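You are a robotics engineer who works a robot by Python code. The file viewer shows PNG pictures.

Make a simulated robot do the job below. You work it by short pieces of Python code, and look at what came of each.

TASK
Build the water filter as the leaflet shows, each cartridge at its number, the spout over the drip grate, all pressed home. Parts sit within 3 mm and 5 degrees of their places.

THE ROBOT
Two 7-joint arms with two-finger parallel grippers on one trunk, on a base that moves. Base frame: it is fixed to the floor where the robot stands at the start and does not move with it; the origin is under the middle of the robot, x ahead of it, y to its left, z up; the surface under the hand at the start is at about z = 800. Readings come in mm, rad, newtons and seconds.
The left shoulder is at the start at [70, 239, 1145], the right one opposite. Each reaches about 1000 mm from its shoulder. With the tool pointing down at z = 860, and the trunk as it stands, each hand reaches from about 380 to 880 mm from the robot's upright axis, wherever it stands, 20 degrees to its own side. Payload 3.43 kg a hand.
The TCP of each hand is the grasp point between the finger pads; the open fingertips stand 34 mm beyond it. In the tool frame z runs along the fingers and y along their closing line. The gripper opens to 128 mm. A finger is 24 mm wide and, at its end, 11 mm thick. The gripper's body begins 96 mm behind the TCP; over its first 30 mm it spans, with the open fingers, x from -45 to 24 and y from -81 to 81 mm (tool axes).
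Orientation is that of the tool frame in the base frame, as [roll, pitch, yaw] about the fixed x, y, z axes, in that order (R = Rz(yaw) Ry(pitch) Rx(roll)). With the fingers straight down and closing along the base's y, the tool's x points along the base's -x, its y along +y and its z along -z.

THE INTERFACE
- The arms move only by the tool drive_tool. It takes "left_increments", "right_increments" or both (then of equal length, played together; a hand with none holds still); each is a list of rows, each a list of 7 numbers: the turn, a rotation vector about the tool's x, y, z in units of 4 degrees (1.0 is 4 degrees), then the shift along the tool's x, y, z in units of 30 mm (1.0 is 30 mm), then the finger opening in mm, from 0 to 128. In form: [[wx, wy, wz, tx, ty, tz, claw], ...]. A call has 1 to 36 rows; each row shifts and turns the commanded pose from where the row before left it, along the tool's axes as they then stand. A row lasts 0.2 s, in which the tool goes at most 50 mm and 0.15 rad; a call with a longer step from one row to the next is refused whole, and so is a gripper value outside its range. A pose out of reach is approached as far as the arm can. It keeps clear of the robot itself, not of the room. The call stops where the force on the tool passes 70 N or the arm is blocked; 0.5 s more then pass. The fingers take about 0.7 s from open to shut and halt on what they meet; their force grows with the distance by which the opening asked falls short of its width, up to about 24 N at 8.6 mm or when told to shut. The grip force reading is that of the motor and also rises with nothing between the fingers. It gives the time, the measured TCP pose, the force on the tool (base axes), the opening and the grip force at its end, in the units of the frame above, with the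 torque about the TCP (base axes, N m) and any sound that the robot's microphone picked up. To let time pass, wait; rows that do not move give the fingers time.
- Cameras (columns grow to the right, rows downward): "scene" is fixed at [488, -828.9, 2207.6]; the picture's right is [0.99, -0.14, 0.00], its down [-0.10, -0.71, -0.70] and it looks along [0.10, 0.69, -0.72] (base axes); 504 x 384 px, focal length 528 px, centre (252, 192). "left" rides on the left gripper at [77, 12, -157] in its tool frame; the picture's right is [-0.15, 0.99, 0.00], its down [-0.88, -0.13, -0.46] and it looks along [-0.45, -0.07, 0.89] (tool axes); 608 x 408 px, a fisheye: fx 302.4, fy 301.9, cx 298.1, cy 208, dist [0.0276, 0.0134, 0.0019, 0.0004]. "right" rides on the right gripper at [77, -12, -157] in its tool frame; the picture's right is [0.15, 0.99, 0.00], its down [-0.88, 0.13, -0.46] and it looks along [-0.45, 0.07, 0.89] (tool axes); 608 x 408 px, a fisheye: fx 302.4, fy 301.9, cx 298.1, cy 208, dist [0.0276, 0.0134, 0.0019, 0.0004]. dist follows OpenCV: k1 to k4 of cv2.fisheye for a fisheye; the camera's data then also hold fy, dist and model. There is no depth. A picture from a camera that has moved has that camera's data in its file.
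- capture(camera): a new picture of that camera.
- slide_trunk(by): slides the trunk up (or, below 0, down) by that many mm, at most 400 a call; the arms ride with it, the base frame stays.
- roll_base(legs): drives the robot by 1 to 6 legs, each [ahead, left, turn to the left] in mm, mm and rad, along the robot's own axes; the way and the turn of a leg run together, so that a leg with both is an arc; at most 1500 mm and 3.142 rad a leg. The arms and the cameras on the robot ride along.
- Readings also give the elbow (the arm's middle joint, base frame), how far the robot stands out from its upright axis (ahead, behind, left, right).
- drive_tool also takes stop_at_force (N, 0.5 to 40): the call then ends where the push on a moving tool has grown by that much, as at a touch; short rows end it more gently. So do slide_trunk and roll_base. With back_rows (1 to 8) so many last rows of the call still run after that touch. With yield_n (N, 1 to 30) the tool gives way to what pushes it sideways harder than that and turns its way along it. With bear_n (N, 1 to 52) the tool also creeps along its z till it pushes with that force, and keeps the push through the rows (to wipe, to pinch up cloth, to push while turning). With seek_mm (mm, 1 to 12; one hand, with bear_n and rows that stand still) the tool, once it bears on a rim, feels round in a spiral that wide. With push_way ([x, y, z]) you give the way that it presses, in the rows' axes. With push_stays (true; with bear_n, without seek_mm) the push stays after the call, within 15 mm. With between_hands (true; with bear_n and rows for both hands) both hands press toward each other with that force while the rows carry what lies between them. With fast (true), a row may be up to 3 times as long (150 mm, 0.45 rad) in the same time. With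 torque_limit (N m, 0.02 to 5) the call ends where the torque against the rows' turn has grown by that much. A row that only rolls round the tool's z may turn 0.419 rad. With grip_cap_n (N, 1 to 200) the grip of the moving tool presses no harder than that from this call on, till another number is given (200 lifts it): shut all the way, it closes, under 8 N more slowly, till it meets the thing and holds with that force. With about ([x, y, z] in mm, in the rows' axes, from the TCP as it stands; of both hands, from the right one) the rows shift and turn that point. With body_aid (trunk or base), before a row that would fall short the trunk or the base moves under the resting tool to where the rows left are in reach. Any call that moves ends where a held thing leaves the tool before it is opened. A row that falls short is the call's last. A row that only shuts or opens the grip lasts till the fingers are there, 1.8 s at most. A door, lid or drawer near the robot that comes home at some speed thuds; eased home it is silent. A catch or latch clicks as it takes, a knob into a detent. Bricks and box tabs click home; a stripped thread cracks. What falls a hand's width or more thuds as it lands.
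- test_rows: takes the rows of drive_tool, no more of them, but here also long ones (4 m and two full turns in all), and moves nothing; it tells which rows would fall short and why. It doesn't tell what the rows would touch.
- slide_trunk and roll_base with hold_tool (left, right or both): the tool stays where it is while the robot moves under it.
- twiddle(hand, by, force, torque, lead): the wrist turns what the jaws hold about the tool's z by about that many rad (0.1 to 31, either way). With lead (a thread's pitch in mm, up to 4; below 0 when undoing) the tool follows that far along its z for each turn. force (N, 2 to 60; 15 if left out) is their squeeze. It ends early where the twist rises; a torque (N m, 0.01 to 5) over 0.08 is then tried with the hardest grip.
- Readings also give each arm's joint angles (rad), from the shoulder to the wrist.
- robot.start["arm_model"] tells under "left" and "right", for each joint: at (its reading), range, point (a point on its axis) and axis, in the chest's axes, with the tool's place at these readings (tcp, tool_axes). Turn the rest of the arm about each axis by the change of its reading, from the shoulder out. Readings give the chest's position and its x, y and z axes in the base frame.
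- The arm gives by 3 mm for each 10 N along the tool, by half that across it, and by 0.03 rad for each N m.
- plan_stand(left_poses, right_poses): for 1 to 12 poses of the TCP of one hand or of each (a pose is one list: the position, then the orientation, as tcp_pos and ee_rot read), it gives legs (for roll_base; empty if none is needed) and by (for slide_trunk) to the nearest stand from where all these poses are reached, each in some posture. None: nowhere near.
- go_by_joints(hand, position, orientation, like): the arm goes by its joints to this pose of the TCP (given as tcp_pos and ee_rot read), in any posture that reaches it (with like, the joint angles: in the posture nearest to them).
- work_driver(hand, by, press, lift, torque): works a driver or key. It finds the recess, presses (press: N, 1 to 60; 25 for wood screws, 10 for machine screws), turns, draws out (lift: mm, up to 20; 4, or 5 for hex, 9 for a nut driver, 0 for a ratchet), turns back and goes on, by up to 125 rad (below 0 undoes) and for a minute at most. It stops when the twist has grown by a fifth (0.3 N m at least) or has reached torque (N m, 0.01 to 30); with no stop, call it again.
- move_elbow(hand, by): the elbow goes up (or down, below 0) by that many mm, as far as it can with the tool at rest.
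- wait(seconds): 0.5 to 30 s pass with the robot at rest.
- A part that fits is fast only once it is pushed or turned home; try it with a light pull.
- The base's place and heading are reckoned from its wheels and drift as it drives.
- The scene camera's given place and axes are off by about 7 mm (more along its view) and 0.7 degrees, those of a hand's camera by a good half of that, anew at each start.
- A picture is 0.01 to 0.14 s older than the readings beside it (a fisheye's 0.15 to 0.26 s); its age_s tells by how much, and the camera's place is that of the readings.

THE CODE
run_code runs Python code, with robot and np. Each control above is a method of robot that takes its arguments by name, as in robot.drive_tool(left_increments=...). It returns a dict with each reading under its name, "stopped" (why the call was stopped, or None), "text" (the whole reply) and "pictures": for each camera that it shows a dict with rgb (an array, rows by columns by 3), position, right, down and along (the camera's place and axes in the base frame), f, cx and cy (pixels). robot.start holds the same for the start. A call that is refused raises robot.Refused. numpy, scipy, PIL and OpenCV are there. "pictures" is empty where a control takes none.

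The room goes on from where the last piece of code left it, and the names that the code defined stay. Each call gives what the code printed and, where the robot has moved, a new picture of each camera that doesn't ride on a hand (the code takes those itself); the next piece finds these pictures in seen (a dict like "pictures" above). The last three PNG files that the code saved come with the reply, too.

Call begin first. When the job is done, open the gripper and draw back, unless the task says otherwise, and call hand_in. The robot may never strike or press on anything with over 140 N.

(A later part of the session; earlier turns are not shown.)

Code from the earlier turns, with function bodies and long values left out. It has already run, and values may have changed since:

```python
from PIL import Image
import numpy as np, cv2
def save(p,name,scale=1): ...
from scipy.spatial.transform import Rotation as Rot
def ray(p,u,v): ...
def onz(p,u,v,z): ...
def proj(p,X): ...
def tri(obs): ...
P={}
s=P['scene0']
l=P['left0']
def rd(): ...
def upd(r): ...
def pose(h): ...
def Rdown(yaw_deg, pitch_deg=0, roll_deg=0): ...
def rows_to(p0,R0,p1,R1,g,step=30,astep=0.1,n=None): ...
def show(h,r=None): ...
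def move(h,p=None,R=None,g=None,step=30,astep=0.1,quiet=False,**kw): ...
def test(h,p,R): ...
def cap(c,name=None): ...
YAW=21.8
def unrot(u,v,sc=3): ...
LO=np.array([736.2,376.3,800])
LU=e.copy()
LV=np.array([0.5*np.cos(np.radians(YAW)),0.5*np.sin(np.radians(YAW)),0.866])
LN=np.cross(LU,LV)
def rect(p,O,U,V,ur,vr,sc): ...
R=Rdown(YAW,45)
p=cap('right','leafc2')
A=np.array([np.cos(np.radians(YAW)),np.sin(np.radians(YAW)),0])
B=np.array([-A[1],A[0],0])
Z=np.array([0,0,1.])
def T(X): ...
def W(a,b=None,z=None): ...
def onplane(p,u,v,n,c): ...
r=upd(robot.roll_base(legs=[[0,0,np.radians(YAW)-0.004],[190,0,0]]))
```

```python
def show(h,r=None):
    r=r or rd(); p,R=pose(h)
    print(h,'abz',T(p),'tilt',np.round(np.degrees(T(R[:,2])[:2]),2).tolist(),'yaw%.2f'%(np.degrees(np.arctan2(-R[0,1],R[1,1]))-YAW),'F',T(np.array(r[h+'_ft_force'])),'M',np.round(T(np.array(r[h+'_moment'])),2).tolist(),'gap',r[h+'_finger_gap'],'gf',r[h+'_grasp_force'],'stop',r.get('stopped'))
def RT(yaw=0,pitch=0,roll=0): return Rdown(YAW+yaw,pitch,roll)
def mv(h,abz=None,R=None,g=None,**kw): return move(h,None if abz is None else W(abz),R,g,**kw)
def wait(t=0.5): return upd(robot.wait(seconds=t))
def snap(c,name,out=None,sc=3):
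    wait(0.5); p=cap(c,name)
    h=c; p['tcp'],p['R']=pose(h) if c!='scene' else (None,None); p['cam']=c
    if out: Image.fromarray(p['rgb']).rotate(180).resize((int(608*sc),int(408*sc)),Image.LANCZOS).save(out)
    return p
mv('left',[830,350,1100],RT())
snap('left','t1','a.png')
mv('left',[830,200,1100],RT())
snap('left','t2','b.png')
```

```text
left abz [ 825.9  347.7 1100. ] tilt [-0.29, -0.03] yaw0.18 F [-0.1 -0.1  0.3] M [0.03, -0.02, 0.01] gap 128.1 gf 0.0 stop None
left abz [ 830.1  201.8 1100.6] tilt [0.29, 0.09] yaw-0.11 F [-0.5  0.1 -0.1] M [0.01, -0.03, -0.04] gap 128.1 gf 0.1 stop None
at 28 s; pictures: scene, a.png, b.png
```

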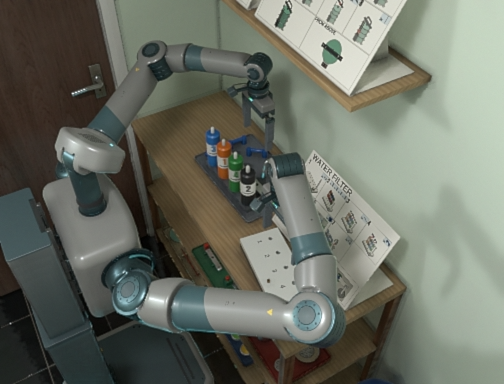

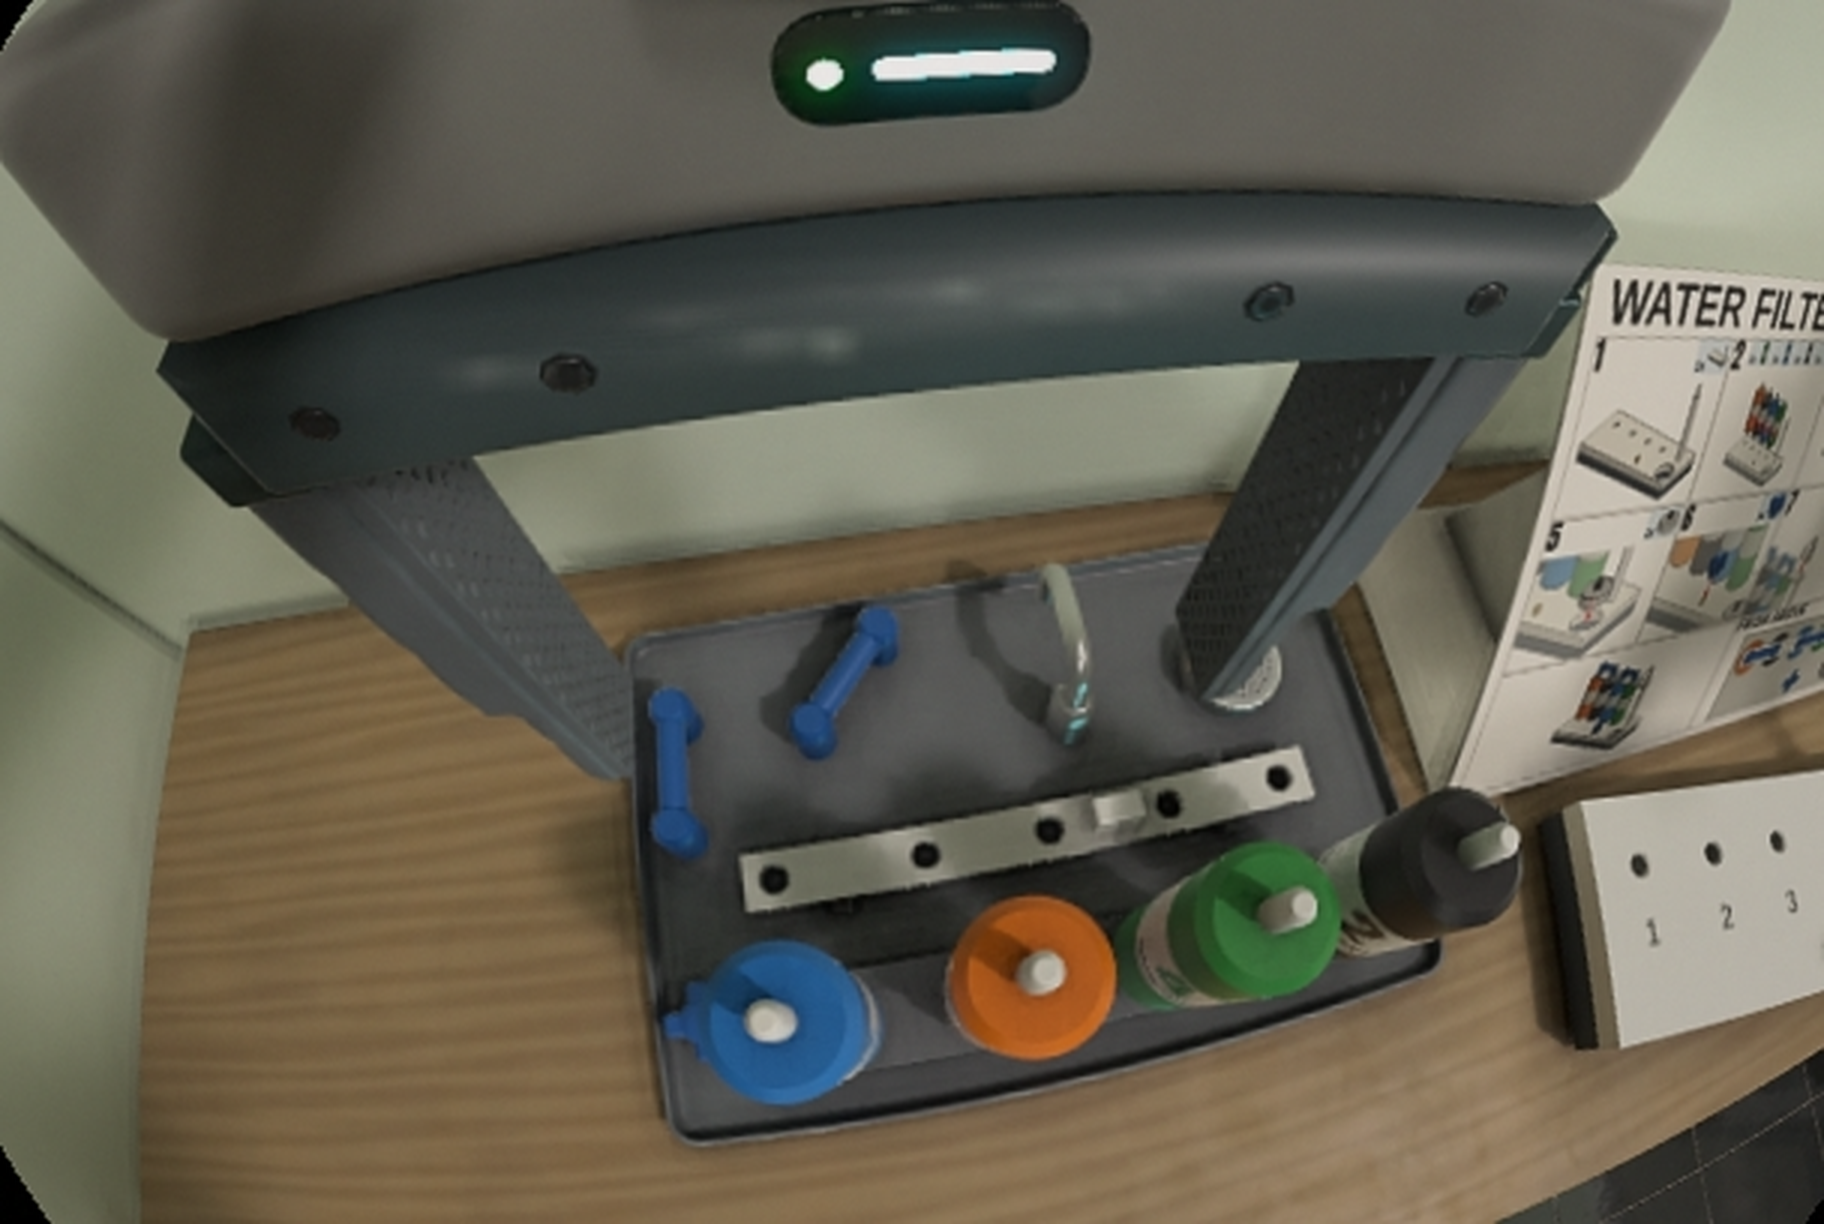

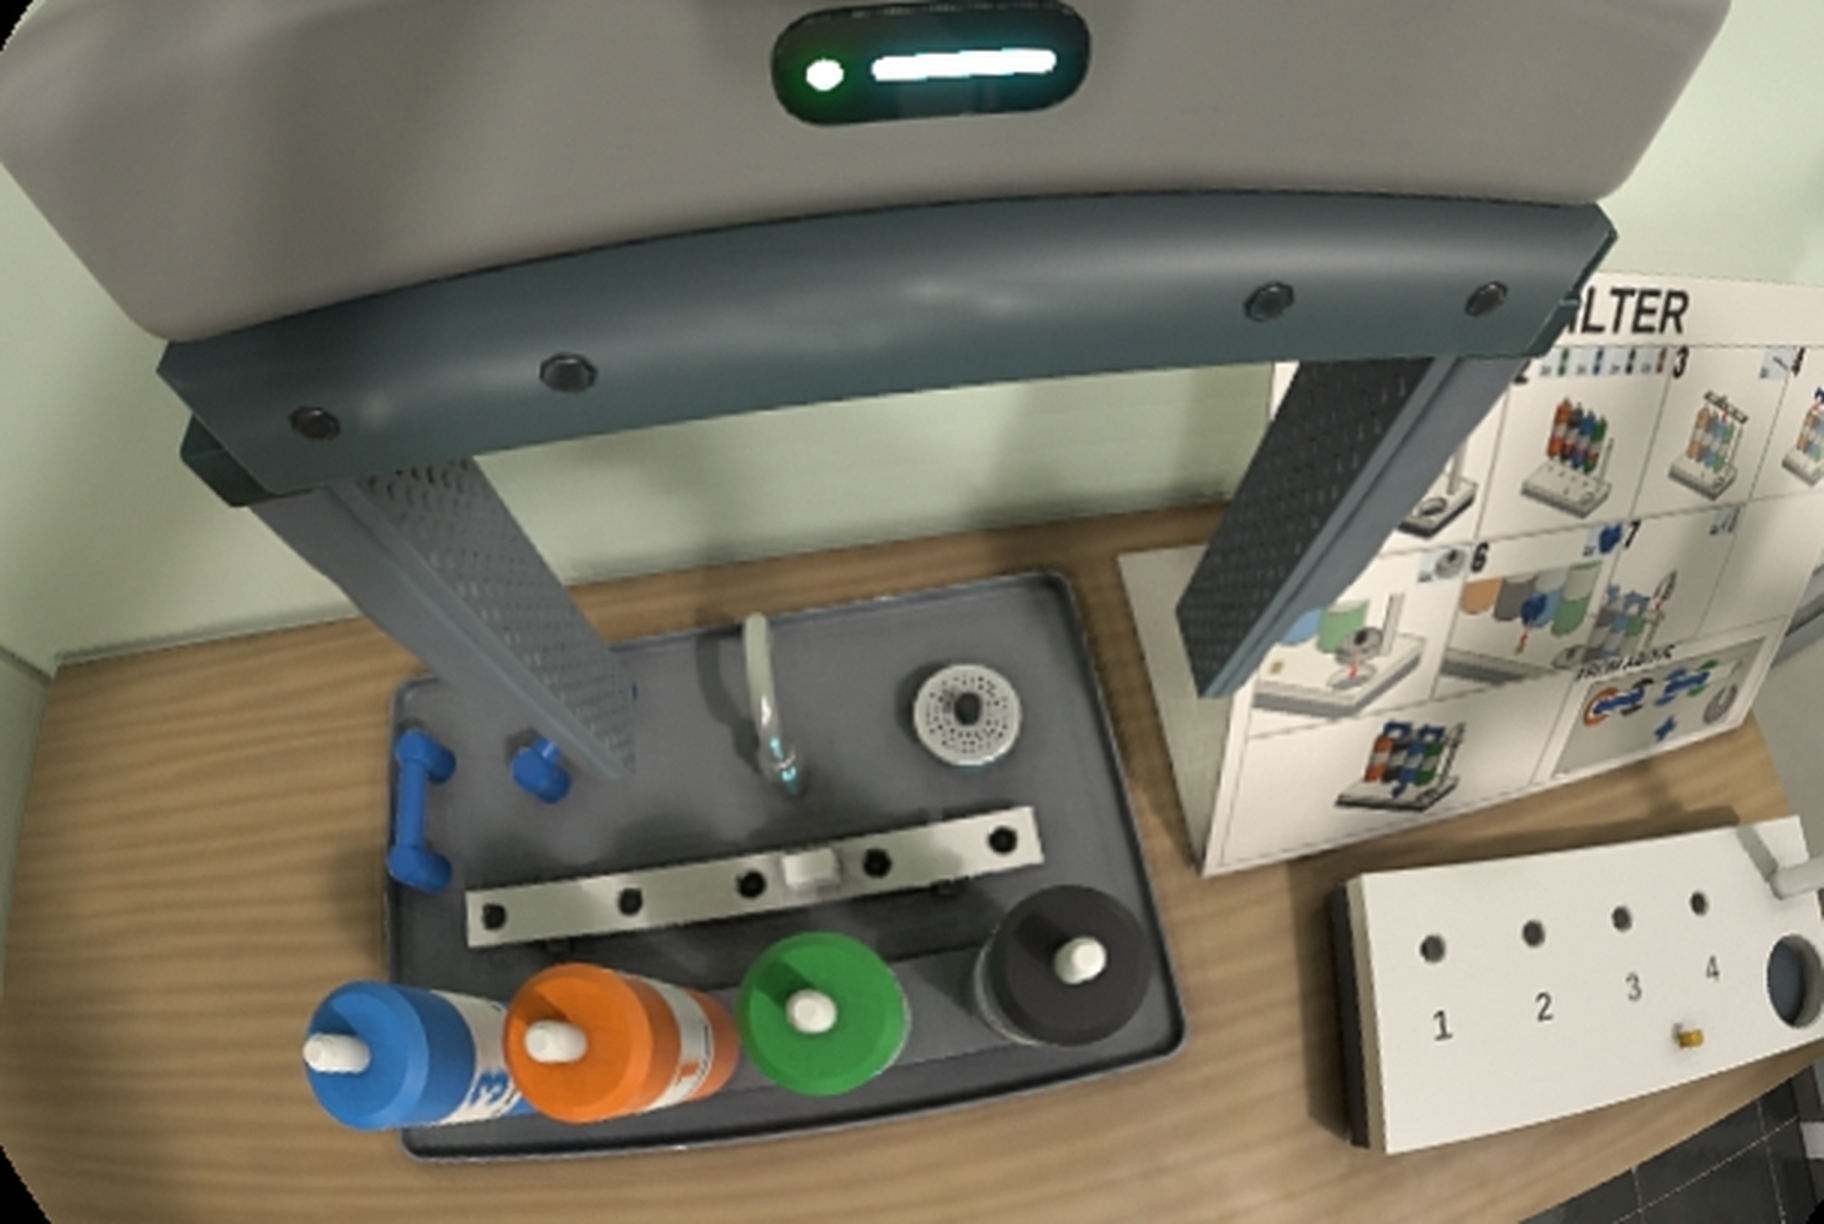

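```python
mv('right',[560,-480,1150],RT())
views=[([740,0,1050],RT(0)),([720,-130,1090],RT(0)),([730,-60,1060],RT(-45)),([720,-100,1080],RT(-90)),([740,-20,1060],RT(40)),([700,-60,1020],RT(0,20)),([660,-60,960],RT(0,40))]
for i,(p,R) in enumerate(views):
    t=test('left',W(p),R); print(i,t)
```

```text
right abz [ 561.1 -477.4 1151.4] tilt [-0.17, 0.03] yaw0.18 F [0.  0.  0.4] M [-0.01, -0.04, 0.02] gap 128.3 gf 0.0 stop None
0 left hand would fall short: row 1, 2, 3, 4, 5, 6, 7, 8, 9, 10 (row 1: joint 1, 2 at its end (1 is at the shoulder); short by 20.0 mm and 0.0 rad; another posture of the arm reaches the last pose; with body_aid the robot looks for a place from which the rows are in reach)
1 left hand would fall short: row 1, 2, 3, 4, 5, 6, 7, 8, 9, 10 (row 1: joint 1, 2 at its end (1 is at the shoulder); short by 34.0 mm and 0.0 rad; another posture of the arm reaches the last pose; with body_aid the robot looks for a place from which the rows are in reach)
2 left hand would fall short: row 1, 2, 3, 4, 5, 6, 7, 8, 9, 10 (row 1: joint 1, 2 at its end (1 is at the shoulder); short by 26.0 mm and 0.07 rad; another posture of the arm reaches the last pose; with body_aid the robot looks for a place from which the rows are in reach)
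3 left hand would fall short: row 1, 2, 3, 4, 5, 6, 7, 8, 9, 10 (row 1: joint 1, 2 at its end (1 is at the shoulder); short by 31.0 mm and 0.14 rad; another posture of the arm reaches the last pose; with body_aid the robot looks for a place from which the rows are in reach)
4 left hand would fall short: row 1, 2, 3, 4, 5, 6, 7, 8, 9, 10 (row 1: joint 1, 2 at its end (1 is at the shoulder); short by 23.0 mm and 0.07 rad; another posture of the arm reaches the last pose; with body_aid the robot looks for a place from which the rows are in reach)
5 left hand would fall short: row 1, 2, 3, 4, 5, 6, 7, 8, 9, 10 (row 1: joint 1, 2 at its end (1 is at the shoulder); short by 21.0 mm and 0.017 rad; another posture of the arm reaches the last pose; with body_aid the robot looks for a place from which the rows are in reach)
6 left hand would fall short: row 3, 4, 5, 6, 7, 8, 9, 10 (row 3: joint 1, 2 at its end (1 is at the shoulder); short by 37.0 mm and 0.07 rad; another posture of the arm reaches the last pose; with body_aid the robot looks for a place from which the rows are in reach)
at 31 s; pictures: scene
```

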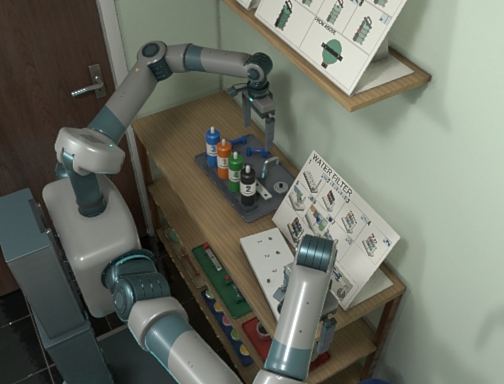

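```python
r=wait(0.5); print(r['text'])
AM=robot.start['arm_model']
def chest():
    r=rd(); return np.array(r['chest position']),np.array(r['chest axes']).T
def fk(h,q,pts=False):
    m=AM[h]; Rr=np.eye(3); t=np.zeros(3); out=[]
    for i in range(7):
        pt=np.array(m['point'][i]); ax=np.array(m['axis'][i]); ax/=np.linalg.norm(ax)
        out.append(Rr@pt+t)
        Ri=Rot.from_rotvec(ax*(q[i]-m['at'][i])).as_matrix()
        t=Rr@(pt-Ri@pt)+t; Rr=Rr@Ri
    p=Rr@np.array(m['tcp'])+t; R=Rr@np.array(m['tool_axes']).T
    c,C=chest()
    if pts: return c+C@p,C@R,[c+C@o for o in out]
    return c+C@p,C@R
for h in ['left','right']:
    p,R,o=fk(h,r[h+'_joint angles'],True); print(p-pose(h)[0],np.degrees(Rot.from_matrix(R@pose(h)[1].T).as_rotvec()),o[3],r[h+'_elbow'])
from scipy.optimize import least_squares
def ik(h,p,R,q0,w=2.0):
    rg=np.array(AM[h]['range']); mid=rg.mean(1); hw=(rg[:,1]-rg[:,0])/2
    def f(q):
        pp,RR=fk(h,q); return np.r_[pp-p,300*Rot.from_matrix(RR@R.T).as_rotvec(),w*((q-mid)/hw)**3]
    s=least_squares(f,np.clip(q0,rg[:,0]+1e-3,rg[:,1]-1e-3),bounds=(rg[:,0],rg[:,1]))
    return s.x,np.linalg.norm(s.fun[:6])
np.set_printoptions(precision=2)
for abz in [(760,300,1120),(760,300,950),(900,400,850),(730,-40,950),(700,-280,1060),(640,-280,880)]:
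    q,er=ik('left',W(abz),RT(),np.array([1.6,0.5,1.3,1.5,-1.6,-1.7,-1.3])); print(abz,q,round(er,2),T(fk('left',q,True)[2][3]))
```

```text
clock: 31.8
left_tcp_pos: [697.6, 494.1, 1101.0]
left_ee_rot: [3.14, 0.005, -2.763]
left_ft_force: [0.2, -0.4, -0.8]
left_mean force: [-0.16, -0.12, 0.1]
left_moment: [0.01, 0.01, 0.03]
left_finger_gap: 128.1
left_grasp_force: 0.0
left_joint angles: [-1.152, 2.557, 1.424, 1.525, 1.906, -1.67, 0.93]
left_elbow: [390.4, 643.9, 1290.8]
right_tcp_pos: [698.3, -234.9, 1151.4]
right_ee_rot: [3.139, -0.003, -2.758]
right_ft_force: [0.4, 1.3, -0.7]
right_mean force: [0.02, -0.25, 0.49]
right_moment: [-0.01, 0.03, 0.01]
right_finger_gap: 128.3
right_grasp_force: 0.1
right_joint angles: [2.66, 1.4, -2.03, 2.07, 2.044, -2.019, 0.735]
right_elbow: [538.1, -492.4, 1228.2]
trunk travel left (down, up): [-626.0, 314.0]
robot x, y, heading: [175.4, 71.0, 0.382]
stands out: [697.0, 299.0, 526.0, 735.0]
chest position: [178.0, 70.2, 1143.9]
chest axes: [[0.928, 0.3725, -0.0033], [-0.3725, 0.928, 0.0011], [0.0035, 0.0003, 1.0]]
[-2.6 -4.1  2.1] [ 0.2 -0.2  0.1] [ 392.9  636.7 1294.1] [390.4, 643.9, 1290.8]
[-2.6 -5.1 -1.6] [ 0.3 -0.1  0.1] [ 540.4 -495.1 1225.3] [538.1, -492.4, 1228.2]
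(760, 300, 1120) [ 2.51 -0.4   2.43  1.73 -2.4  -1.2  -0.79] 0.03 [ 516.01   87.33 1453.97]
(760, 300, 950) [ 2.26 -0.4   2.49  1.88 -2.13 -0.91 -0.98] 0.03 [ 583.96   86.34 1380.2 ]
(900, 400, 850) [ 1.63 -0.26  1.86  1.22 -1.72 -1.33 -0.93] 0.01 [ 678.65  155.25 1159.94]
(730, -40, 950) [ 1.63 -0.4   2.57  0.03 -2.42 -1.94  0.4 ] 186.17 [ 659.27   85.28 1141.92]
(700, -280, 1060) [ 1.82 -0.4   2.57  0.03 -2.01 -1.95  0.52] 267.86 [ 652.54   85.01 1217.97]
(640, -280, 880) [ 1.45 -0.4   2.57  0.03 -2.11 -1.75  0.39] 313.85 [ 651.83   85.53 1067.56]
at 32 s; pictures: scene
```

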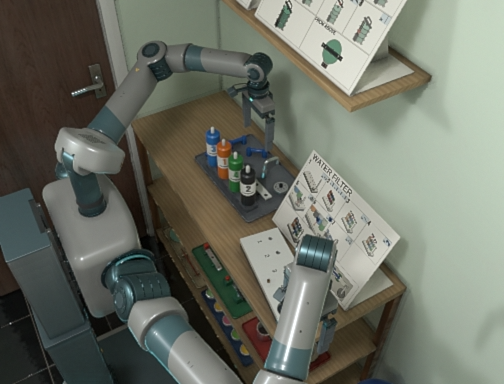

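```python
for h in ['left','right']:
  for abz in [(830,200,1100),(760,380,1120),(760,300,950),(900,430,850),(730,-40,950),(730,-40,1120),(700,-280,1060),(640,-280,880)]:
    q,er=ik(h,W(abz),RT(),np.array([1.8,0.5,-1.4,1.5,1.9,-1.8,1.2])); print(h,abz,q,round(er,2),T(fk(h,q,True)[2][3]))
```

```text
left (830, 200, 1100) [ 2.02  0.58 -1.79  1.51  1.95 -1.63  0.9 ] 0.01 [ 597.73  443.64 1304.03]
left (760, 380, 1120) [ 2.15  0.96 -1.84  1.68  1.92 -1.74  0.7 ] 0.01 [ 488.21  568.96 1286.98]
left (760, 300, 950) [ 1.77  0.91 -1.74  1.88  1.69 -1.52  0.95] 0.01 [ 538.9   555.49 1198.86]
left (900, 430, 850) [ 1.49  0.8  -1.6   1.18  1.56 -1.47  0.37] 0.0 [ 576.42  521.99 1120.45]
left (730, -40, 950) [ 1.78  0.2  -1.73  1.73  1.76 -1.42  1.5 ] 0.01 [ 674.5   290.59 1230.02]
left (730, -40, 1120) [ 2.06  0.19 -1.67  1.59  2.05 -1.56  1.37] 0.01 [ 634.93  284.21 1343.5 ]
left (700, -280, 1060) [ 1.92 -0.38 -1.6   1.05  1.94 -1.59  1.42] 0.03 [ 620.07   48.   1277.06]
left (640, -280, 880) [ 1.59 -0.36 -1.67  1.34  1.61 -1.47  1.69] 0.03 [ 647.33   56.56 1147.4 ]
right (830, 200, 1100) [ 1.9  -0.36 -1.6   0.62  1.87 -1.74  1.  ] 0.07 [ 625.85  -61.55 1270.14]
right (760, 380, 1120) [ 1.97 -0.4  -1.57  0.9   1.94 -1.49  1.32] 92.75 [ 608.86  -45.63 1292.62]
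right (760, 300, 950) [ 1.65 -0.4  -1.57  0.92  1.64 -1.55  1.33] 22.16 [ 637.68  -45.19 1174.95]
right (900, 430, 850) [ 1.45 -0.4  -1.57  0.75  1.43 -1.21  1.17] 162.81 [ 636.29  -44.94 1099.43]
right (730, -40, 950) [ 1.8   0.37 -1.75  1.86  1.75 -1.42  1.45] 0.0 [ 659.51 -367.91 1229.49]
right (730, -40, 1120) [ 2.08  0.35 -1.7   1.71  2.05 -1.57  1.33] 0.01 [ 620.17 -359.58 1342.17]
right (700, -280, 1060) [ 2.05  0.91 -1.77  2.02  1.91 -1.62  1.08] 0.01 [ 515.59 -562.29 1270.01]
right (640, -280, 880) [ 1.62  1.02 -1.72  2.29  1.52 -1.48  1.27] 0.01 [ 510.07 -590.49 1148.97]
at 32 s; pictures: none, as the robot has not moved
```

```python
print(test('left',W(620,330,1170),RT()))
mv('left',[620,330,1170],RT())
q0=np.array(rd()['left_joint angles']); print(q0)
q1,er=ik('left',W(620,330,1170),RT(),np.array([1.8,0.5,-1.4,1.5,1.9,-1.8,1.2])); print(q1,er)
for t in np.linspace(0,1,11):
    p,R,o=fk('left',q0+(q1-q0)*t,True); print(round(t,1),T(p),T(o[3]),T(o[5]))
```

```text
every row is in reach
left abz [ 622.11  333.41 1173.1 ] tilt [-0.17, -0.15] yaw0.06 F [ 0.87 -0.24  0.4 ] M [0.03, -0.0, 0.06] gap 128.1 gf 0.0 stop None
[-0.69  2.1   1.25  2.06  2.16 -1.76  1.  ]
[ 2.32  1.06 -1.74  2.06  2.13 -1.82  1.04] 0.011654233965438316
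0.0 [ 617.14  329.58 1175.86] [ 418.    590.33 1328.67] [ 616.4   329.43 1411.87]
0.1 [ 594.49  391.55 1185.99] [ 349.    615.42 1326.8 ] [ 585.56  393.25 1421.82]
0.2 [ 569.97  438.2  1179.97] [ 294.49  636.39 1299.39] [ 555.04  454.43 1414.94]
0.3 [ 553.42  464.3  1160.44] [ 263.11  652.13 1255.75] [ 534.15  503.12 1392.43]
0.4 [ 550.65  468.34 1135.63] [ 258.74  661.78 1207.94] [ 530.22  531.78 1362.03]
0.5 [ 561.13  452.66 1115.1 ] [ 279.71  664.85 1168.55] [ 544.47  536.38 1335.13]
0.6 [ 579.23  423.01 1105.42] [ 319.05  661.28 1148.16] [ 570.94  517.11 1321.69]
0.7 [ 597.85  387.47 1108.24] [ 365.94  651.49 1153.22] [ 599.3   478.24 1326.08]
0.8 [ 611.87  354.99 1121.45] [ 407.89  636.24 1184.9 ] [ 619.68  427.5  1345.9 ]
0.9 [ 619.39  333.82 1142.31] [ 433.19  616.57 1238.96] [ 626.65  374.67 1374.64]
1.0 [ 620.01  330.   1169.99] [ 432.97  593.62 1306.78] [ 619.98  329.93 1406.  ]
at 35 s; pictures: scene
```

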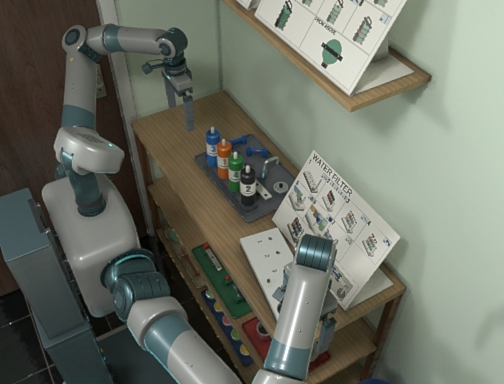

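```python
def eul(R): return Rot.from_matrix(R).as_euler('xyz').tolist()
try:
    r=upd(robot.go_by_joints(hand='left',position=W(620,330,1170).tolist(),orientation=eul(RT()),like=q1.tolist())); show('left'); print(r['left_joint angles'],r['stopped'])
except robot.Refused as ex: print('refused',ex)
for i,(p,R) in enumerate(views):
    t=test('left',W(p),R); print(i,t)
```

```text
left abz [ 619.56  330.01 1170.1 ] tilt [-0.17, -0.09] yaw-0.05 F [-0.2  -0.24  0.1 ] M [0.03, -0.0, -0.01] gap 128.1 gf 0.1 stop None
[2.281, 1.056, -1.676, 2.07, 2.135, -1.847, 1.072] None
0 every row is in reach
1 every row is in reach
2 every row is in reach
3 every row is in reach
4 every row is in reach
5 every row is in reach
6 every row is in reach
at 44 s; pictures: scene
```

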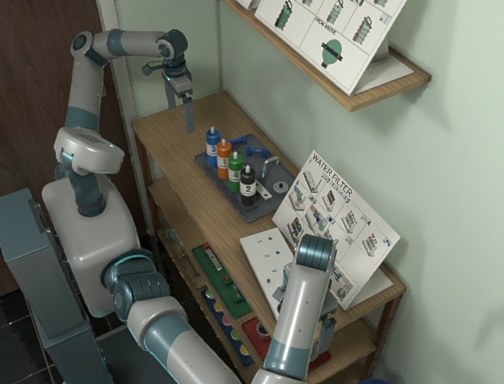

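```python
mv('left',[720,30,1150],RT())
for i,(p,R) in enumerate(views):
    mv('left',p,R); snap('left','c%d'%i)
def mont(ims,cols,name):
    h,w=ims[0].shape[:2]; rows=(len(ims)+cols-1)//cols
    M=np.zeros((rows*h,cols*w,3),np.uint8)
    for i,im in enumerate(ims): M[i//cols*h:i//cols*h+h,i%cols*w:i%cols*w+w]=im
    Image.fromarray(M).save(name)
mont([P['c%d'%i]['rgb'][::-1,::-1] for i in range(7)],3,'a.png')
Image.fromarray(P['c6']['rgb']).rotate(180).resize((1824,1224),Image.LANCZOS).save('b.png')
```

```text
left abz [ 718.55   29.78 1149.4 ] tilt [0.06, 0.21] yaw0.01 F [0.26 0.11 0.2 ] M [0.01, -0.02, 0.0] gap 128.1 gf 0.1 stop None
left abz [ 743.34   -2.75 1051.9 ] tilt [0.06, 0.09] yaw-0.11 F [-0.59 -0.41  0.6 ] M [-0.03, -0.01, 0.01] gap 128.1 gf 0.1 stop None
left abz [ 718.87 -128.02 1089.7 ] tilt [0.06, 0.26] yaw-0.05 F [-0.33 -0.84  0.4 ] M [0.0, 0.01, -0.01] gap 128.1 gf 0.1 stop None
left abz [ 731.75  -60.8  1061.2 ] tilt [-0.23, -0.39] yaw-44.87 F [-0.07 -0.19 -1.2 ] M [-0.02, -0.02, 0.01] gap 128.1 gf 0.0 stop None
left abz [ 718.96 -100.59 1076.6 ] tilt [-0.09, 0.06] yaw-90.02 F [-0.85 -0.52 -0.9 ] M [-0.04, -0.02, 0.0] gap 128.1 gf 0.0 stop None
left abz [ 739.94  -19.59 1062.4 ] tilt [0.36, 0.11] yaw39.77 F [-0.26  0.43  0.3 ] M [0.02, 0.01, 0.0] gap 128.1 gf 0.0 stop None
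left abz [ 702.21  -60.61 1020.7 ] tilt [19.48, 0.1] yaw0.40 F [-0.48 -0.13 -0.8 ] M [0.03, -0.01, 0.0] gap 128.1 gf 0.1 stop None
left abz [657.16 -58.53 959.8 ] tilt [37.04, -0.09] yaw-0.32 F [-0.59  0.13  0.  ] M [0.0, 0.0, 0.0] gap 128.1 gf 0.1 stop None
at 66 s; pictures: scene, a.png, b.png
```

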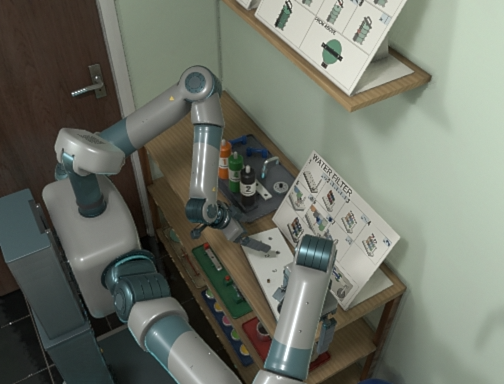

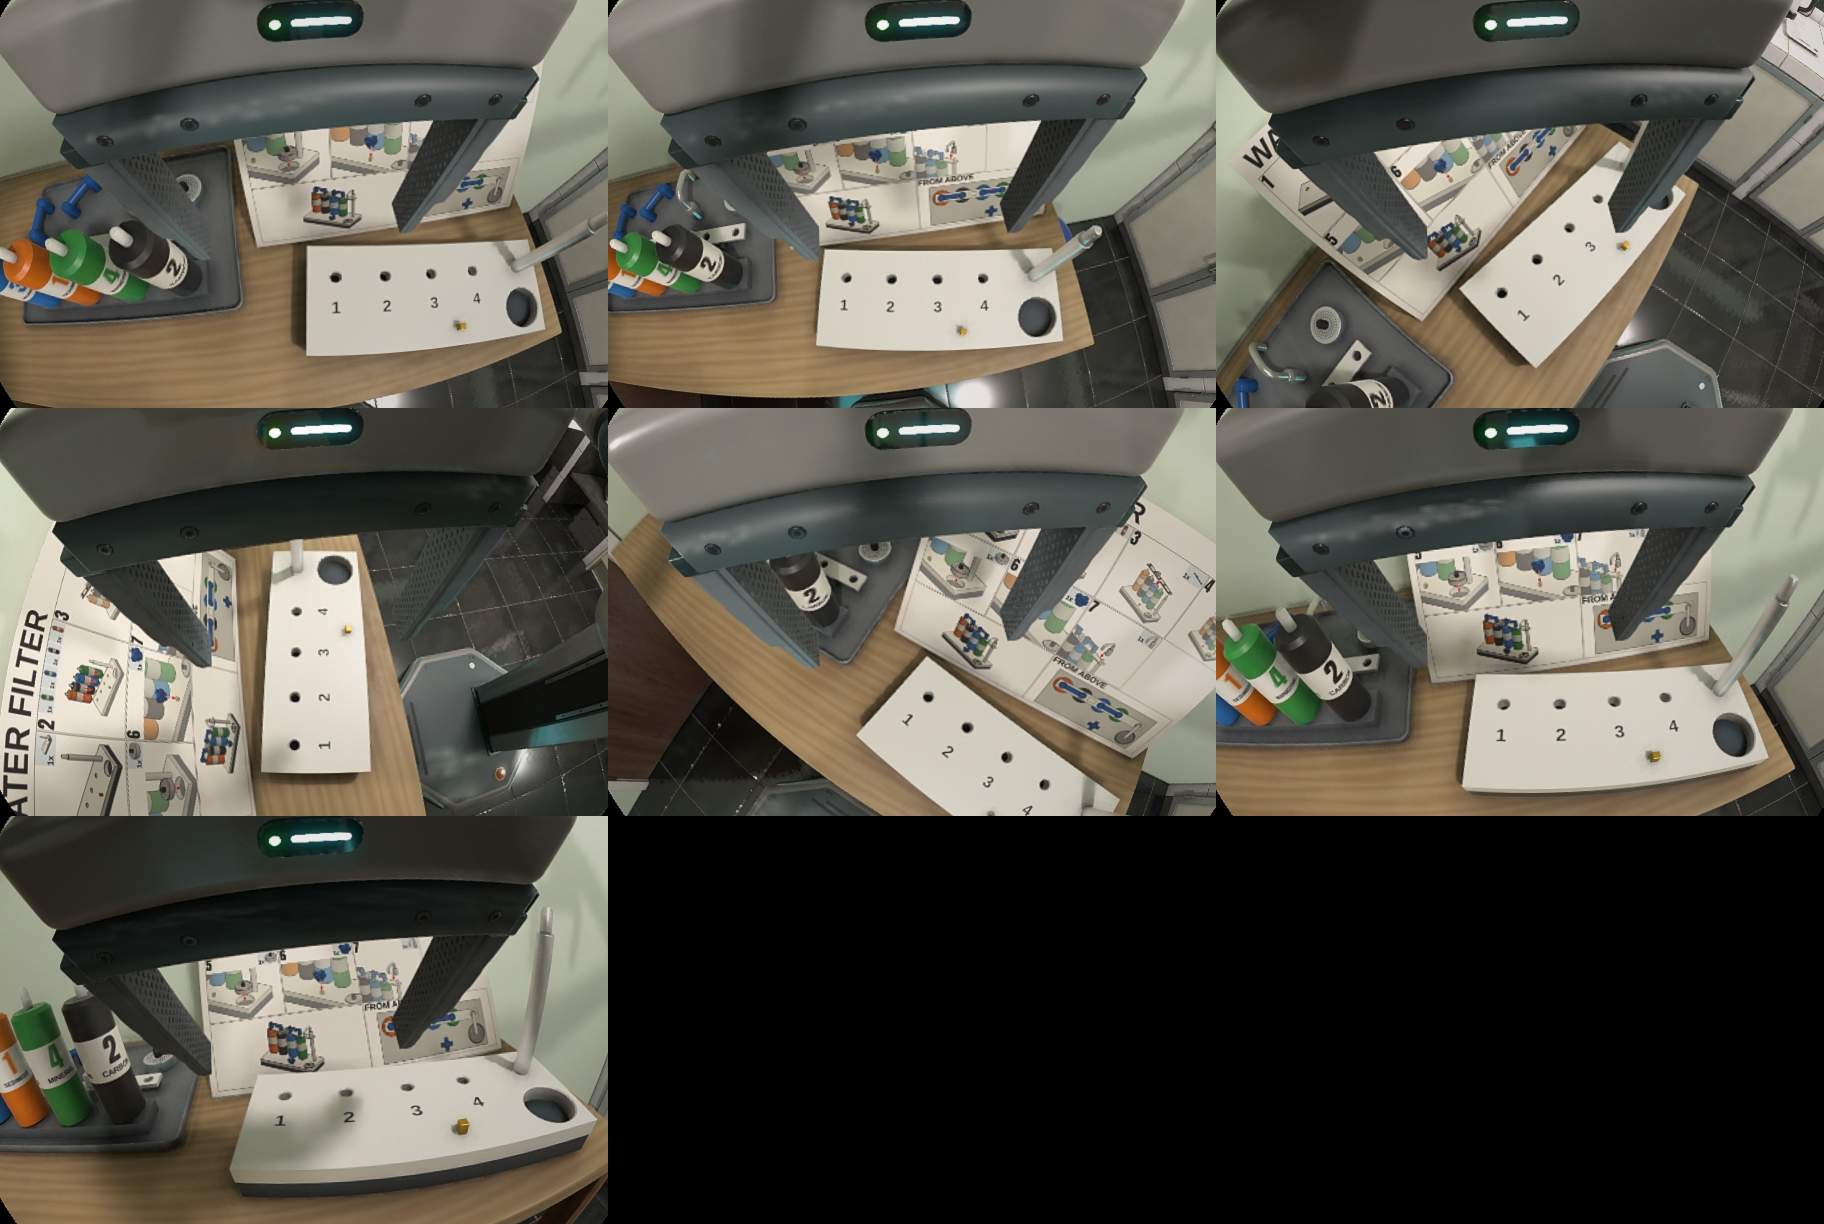

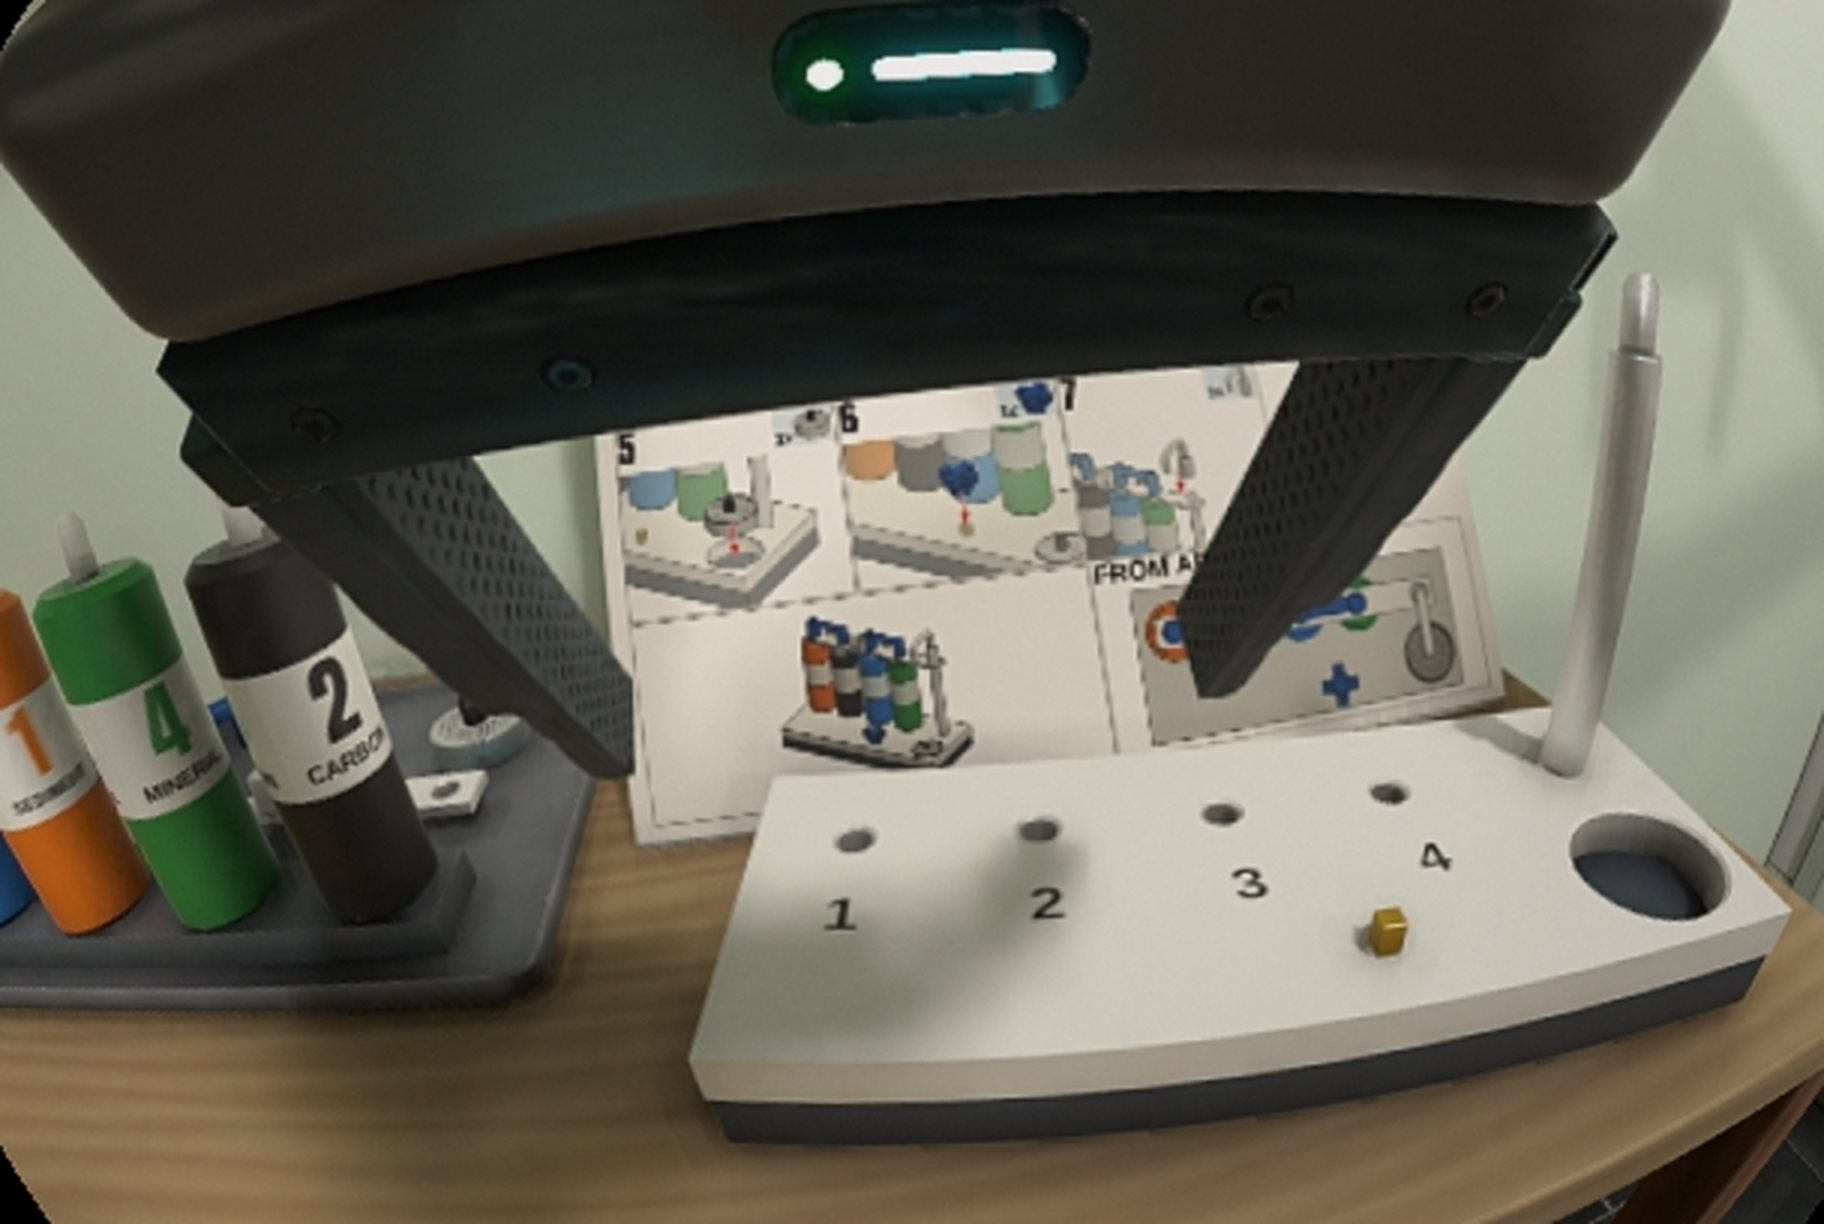

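```python
np.set_printoptions(precision=1)
def gray(p): return cv2.cvtColor(p['rgb'],cv2.COLOR_RGB2GRAY).astype(float)
def blob(p,u,v,r=9,sign=-1):
    g=gray(p)**2.2
    for _ in range(3):
        ui,vi=int(round(u)),int(round(v))
        if ui-r<0 or vi-r<0 or ui+r>=608 or vi+r>=408: return None
        w=g[vi-r:vi+r+1,ui-r:ui+r+1]; yy,xx=np.mgrid[-r:r+1,-r:r+1]; rr=np.hypot(xx,yy)
        ring=(rr>r-1.5)&(rr<=r+.5)
        c=np.linalg.lstsq(np.c_[np.ones(ring.sum()),xx[ring],yy[ring]],w[ring],rcond=None)[0]
        bg=c[0]+c[1]*xx+c[2]*yy
        k=np.clip(sign*(w/bg-1)-0.1,0,0.45)*(rr<r-1)
        if k.sum()<1: return None
        u=ui+(k*xx).sum()/k.sum(); v=vi+(k*yy).sum()/k.sum()
    return u,v
man={0:[(335,277),(385,276),(431,273),(472,270),(336,307),(387,305),(434,302),(477,298)],
1:[(846,278),(891,279),(937,279),(983,278),(844,305),(890,306),(937,306),(984,305)],
2:[(1502,293),(1537,259),(1569,228),(1598,199),(1523,315),(1559,280),(1590,246),None],
3:[(294,745),(295,697),(296,652),(297,611),(325,745),(324,697),(324,652),(322,611)],
4:[(928,696),(967,727),(1006,757),(1045,784),(908,719),(947,751),(988,782),None],
5:[(1504,704),(1560,704),(1614,701),(1665,697),(1501,735),(1561,734),(1619,731),(1674,726)],
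6:[(285,1096),(346,1092),(407,1087),(463,1080),(280,1120),(349,1117),(417,1110),(478,1101)]}
OBS=[]
for i,L in man.items():
    for j,uv in enumerate(L):
        if uv is None: continue
        b=blob(P['c%d'%i],607-(uv[0]-i%3*608),407-(uv[1]-i//3*408),r=11 if i>=5 else 10)
        if b: OBS.append(('c%d'%i,j,b))
for j in range(8):
    X,res=tri([(P[n],*b) for n,jj,b in OBS if jj==j]); print(j,T(X),np.array(res).ravel())
for n in ['c0','c3','c6','t1']:
    p=P[n]; print(p['R'].T@(p['position']-p['tcp']),np.round(p['R'].T@np.c_[p['right'],p['down'],p['along']],4).tolist())
```

```text
0 [743.9 -33.8 838.3] [ 0.2  1.2 -1.   1.2 -1.7  0.2 -3.9  0.4  0.1  4.   0.2 -0.3 -0.2 -1. ]
1 [734.7 -96.  836.5] [ 0.6  1.2 -1.2  1.3 -1.5 -0.1 -3.7  0.3  0.1  3.9  0.2 -0.5 -0.8 -0.5]
2 [ 725.  -157.9  838.1] [ 0.3  1.  -1.2  1.5 -1.6  0.  -3.5  0.3  0.3  3.9  0.  -0.3 -0.1 -0.8]
3 [ 715.8 -220.1  838.1] [ 0.2  1.1 -1.   1.5 -1.6 -0.  -3.4  0.1  0.1  3.9  0.1 -0.1 -0.3 -0.9]
4 [705.5 -27.3 839.4] [ 0.2  1.1 -1.   1.5 -1.7  0.2 -4.   0.4 -0.1  3.9  0.1 -0.3 -0.1 -1.1]
5 [696.5 -89.7 839.6] [ 0.2  1.2 -1.   1.3 -1.6  0.2 -3.6  0.4  0.   4.   0.2 -0.3 -0.3 -1. ]
6 [ 687.3 -152.2  839.5] [ 0.1  1.1 -1.1  1.3 -1.6  0.1 -3.5  0.2  0.   4.   0.1 -0.2 -0.1 -1. ]
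7 [ 678.4 -214.2  839.2] [ 0.3  1.4 -0.9  1.8 -2.8 -0.1  0.5  0.   0.3 -0.7]
[  76.2    9.9 -157.5] [[-0.1466, -0.8806, -0.4506], [0.9891, -0.1313, -0.0652], [-0.0017, -0.4553, 0.8905]]
[  77.8   12.2 -159.4] [[-0.1474, -0.88, -0.4516], [0.989, -0.1316, -0.0662], [-0.0012, -0.4564, 0.8898]]
[  78.4    9.8 -158.7] [[-0.1439, -0.8803, -0.452], [0.9896, -0.1286, -0.0646], [-0.0013, -0.4565, 0.8897]]
[  76.4   10.6 -156.5] [[-0.1472, -0.8803, -0.4509], [0.9892, -0.1311, -0.067], [-0.0001, -0.4558, 0.89]]
at 66 s; pictures: none, as the robot has not moved
```

```python
def Cm(p): return np.c_[p['right'],p['down'],p['along']]
def orth(M):
    u,_,vt=np.linalg.svd(M); return u@vt
NOM={'left':(np.array([77,12,-157.]),orth(np.array([[-0.1466, -0.8803, -0.4513], [0.9892, -0.1311, -0.066], [-0.001, -0.456, 0.89]])))}
def fixp(p,x,mode='cam'):
    q=dict(p)
    if mode=='cam': C=orth(Cm(p)); pos=p['position']
    else: C=p['R']@NOM[p['cam']][1]; pos=p['tcp']+p['R']@NOM[p['cam']][0]
    q['position']=pos+C@x[:3]; C=C@Rot.from_rotvec(np.radians(x[3:6])).as_matrix()
    q['right'],q['down'],q['along']=C.T
    return q
def ba(OBS,mode):
    ids=sorted(set(o[1] for o in OBS)); names=sorted(set(o[0] for o in OBS))
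    X0=np.array([tri([(P[n],*b) for n,jj,b in OBS if jj==j])[0] for j in ids])
    grp={n:([ids.index(o[1]) for o in OBS if o[0]==n],np.array([o[2] for o in OBS if o[0]==n])) for n in names}
    def f(x):
        X=x[6:].reshape(-1,3)
        return np.r_[np.concatenate([(proj(fixp(P[n],x[:6],mode),X[grp[n][0]])-grp[n][1]).ravel() for n in names]),x[:3]/8,x[3:6]/0.8]
    s=least_squares(f,np.r_[np.zeros(6),X0.ravel()])
    X=s.x[6:].reshape(-1,3)
    print(mode,np.round(s.x[:6],2).tolist(),'rms',np.sqrt(np.mean(s.fun[:-6]**2)))
    for n in names: print(' ',n,np.round((proj(fixp(P[n],s.x[:6],mode),X[grp[n][0]])-grp[n][1]).mean(0),2).tolist(),end='')
    print(); print(T(X))
    return s.x[:6],dict(zip(ids,X))
xc,Xc=ba(OBS,'cam'); xt,Xt=ba(OBS,'tcp')
```

```text
cam [-0.66, 1.73, 1.14, -0.28, -0.44, -0.08] rms 0.28341890415471416
  c0 [-0.11, -0.16]  c1 [-0.14, -0.08]  c2 [0.03, 0.16]  c3 [0.11, 0.07]  c4 [-0.14, 0.46]  c5 [0.18, -0.64]  c6 [0.02, 0.27]
[[ 744.5  -37.5  843.1]
 [ 735.3  -99.   841.2]
 [ 725.6 -160.4  842.8]
 [ 716.3 -222.   842.9]
 [ 706.6  -31.   844. ]
 [ 697.6  -92.6  844.1]
 [ 688.3 -154.6  844. ]
 [ 679.  -216.4  843.8]]
tcp [-3.97, 4.51, -2.15, -0.02, 0.02, -0.16] rms 0.3452996534289023
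  c0 [-0.28, 0.28]  c1 [-0.28, -0.06]  c2 [-0.18, -0.21]  c3 [0.36, -0.04]  c4 [0.36, 0.39]  c5 [0.27, -0.67]  c6 [-0.21, 0.34]
[[ 744.2  -36.7  844.9]
 [ 735.3  -98.5  842.9]
 [ 725.8 -160.1  844.3]
 [ 716.7 -221.9  844.2]
 [ 706.1  -30.3  845.9]
 [ 697.4  -92.2  845.8]
 [ 688.4 -154.5  845.6]
 [ 679.1 -216.2  845.3]]
at 66 s; pictures: none, as the robot has not moved
```

```python
def crop(p,c,half=(30,30),sc=10,marks=(),rot=True,grid=0):
    # returns an enlarged crop about pixel c (original coords); marks: list of (uv,color)
    u0,v0=int(round(c[0]))-half[0],int(round(c[1]))-half[1]
    M=np.array([[sc,0,-u0*sc],[0,sc,-v0*sc]],float)
    if rot: M=np.array([[-sc,0,(u0+2*half[0])*sc],[0,-sc,(v0+2*half[1])*sc]],float)
    im=cv2.warpAffine(p['rgb'],M,(2*half[0]*sc,2*half[1]*sc),flags=cv2.INTER_CUBIC)
    for uv,col in marks:
        uv=np.atleast_2d(uv); q=uv@M[:,:2].T+M[:,2]
        if len(q)==1: cv2.drawMarker(im,tuple(int(round(t)) for t in q[0]),col,cv2.MARKER_CROSS,12,1)
        else: cv2.polylines(im,[np.round(q*16).astype(np.int32)],False,col,1,cv2.LINE_AA,4)
    return im
def fingermarks(p,x,gap):
    q=fixp(p,x,'tcp'); out=[]
    for sy in (-1,1):
        pts=np.array([[12,sy*gap/2,-40],[12,sy*gap/2,0],[12,sy*gap/2,34],[-12,sy*gap/2,34],[-12,sy*gap/2,0],[-12,sy*gap/2,-40]])
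        out.append(proj(q,p['tcp']+pts@p['R'].T))
    return out
p=P['c6']; ims=[]
fa=fingermarks(p,xc,128);fb=fingermarks(p,xt,128)
for k in range(2): ims.append(crop(p,fa[k][2]+[0,15],(40,45),10,[(fa[k],(255,0,0)),(fb[k],(0,255,255))]))
mont(ims,2,'a.png')
views2=[([740,-70,910],RT(0)),([730,-160,910],RT(-8)),([735,-110,910],RT(-50)),([740,-100,910],RT(30))]
mv('left',[700,-70,950],RT())
for i,(pp,R) in enumerate(views2):
    mv('left',pp,R); snap('left','d%d'%i)
mont([P['d%d'%i]['rgb'][::-1,::-1] for i in range(4)],2,'b.png')
```

```text
left abz [701.3 -71.2 949.4] tilt [0.06, -0.38] yaw0.18 F [-0.4 -1.  -0.1] M [0.0, 0.01, 0.0] gap 128.1 gf 0.1 stop None
left abz [738.3 -72.  911.9] tilt [-0.29, 0.43] yaw0.29 F [-0.3 -0.1 -0.4] M [-0.0, -0.01, 0.0] gap 128.1 gf 0.0 stop None
left abz [ 732.  -159.9  908. ] tilt [0.03, -0.21] yaw-7.90 F [-0.1  0.7 -0.3] M [-0.04, -0.05, 0.02] gap 128.1 gf 0.1 stop None
left abz [ 732.1 -106.2  910.9] tilt [0.0, -0.15] yaw-50.48 F [-0.1 -0.7  0.6] M [-0.01, 0.0, 0.0] gap 128.1 gf 0.1 stop None
left abz [ 740.4 -101.2  908.5] tilt [-0.1, 0.05] yaw30.03 F [-0.8  0.3  0.3] M [-0.05, -0.01, 0.02] gap 128.1 gf 0.0 stop None
at 79 s; pictures: scene, a.png, b.png
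```

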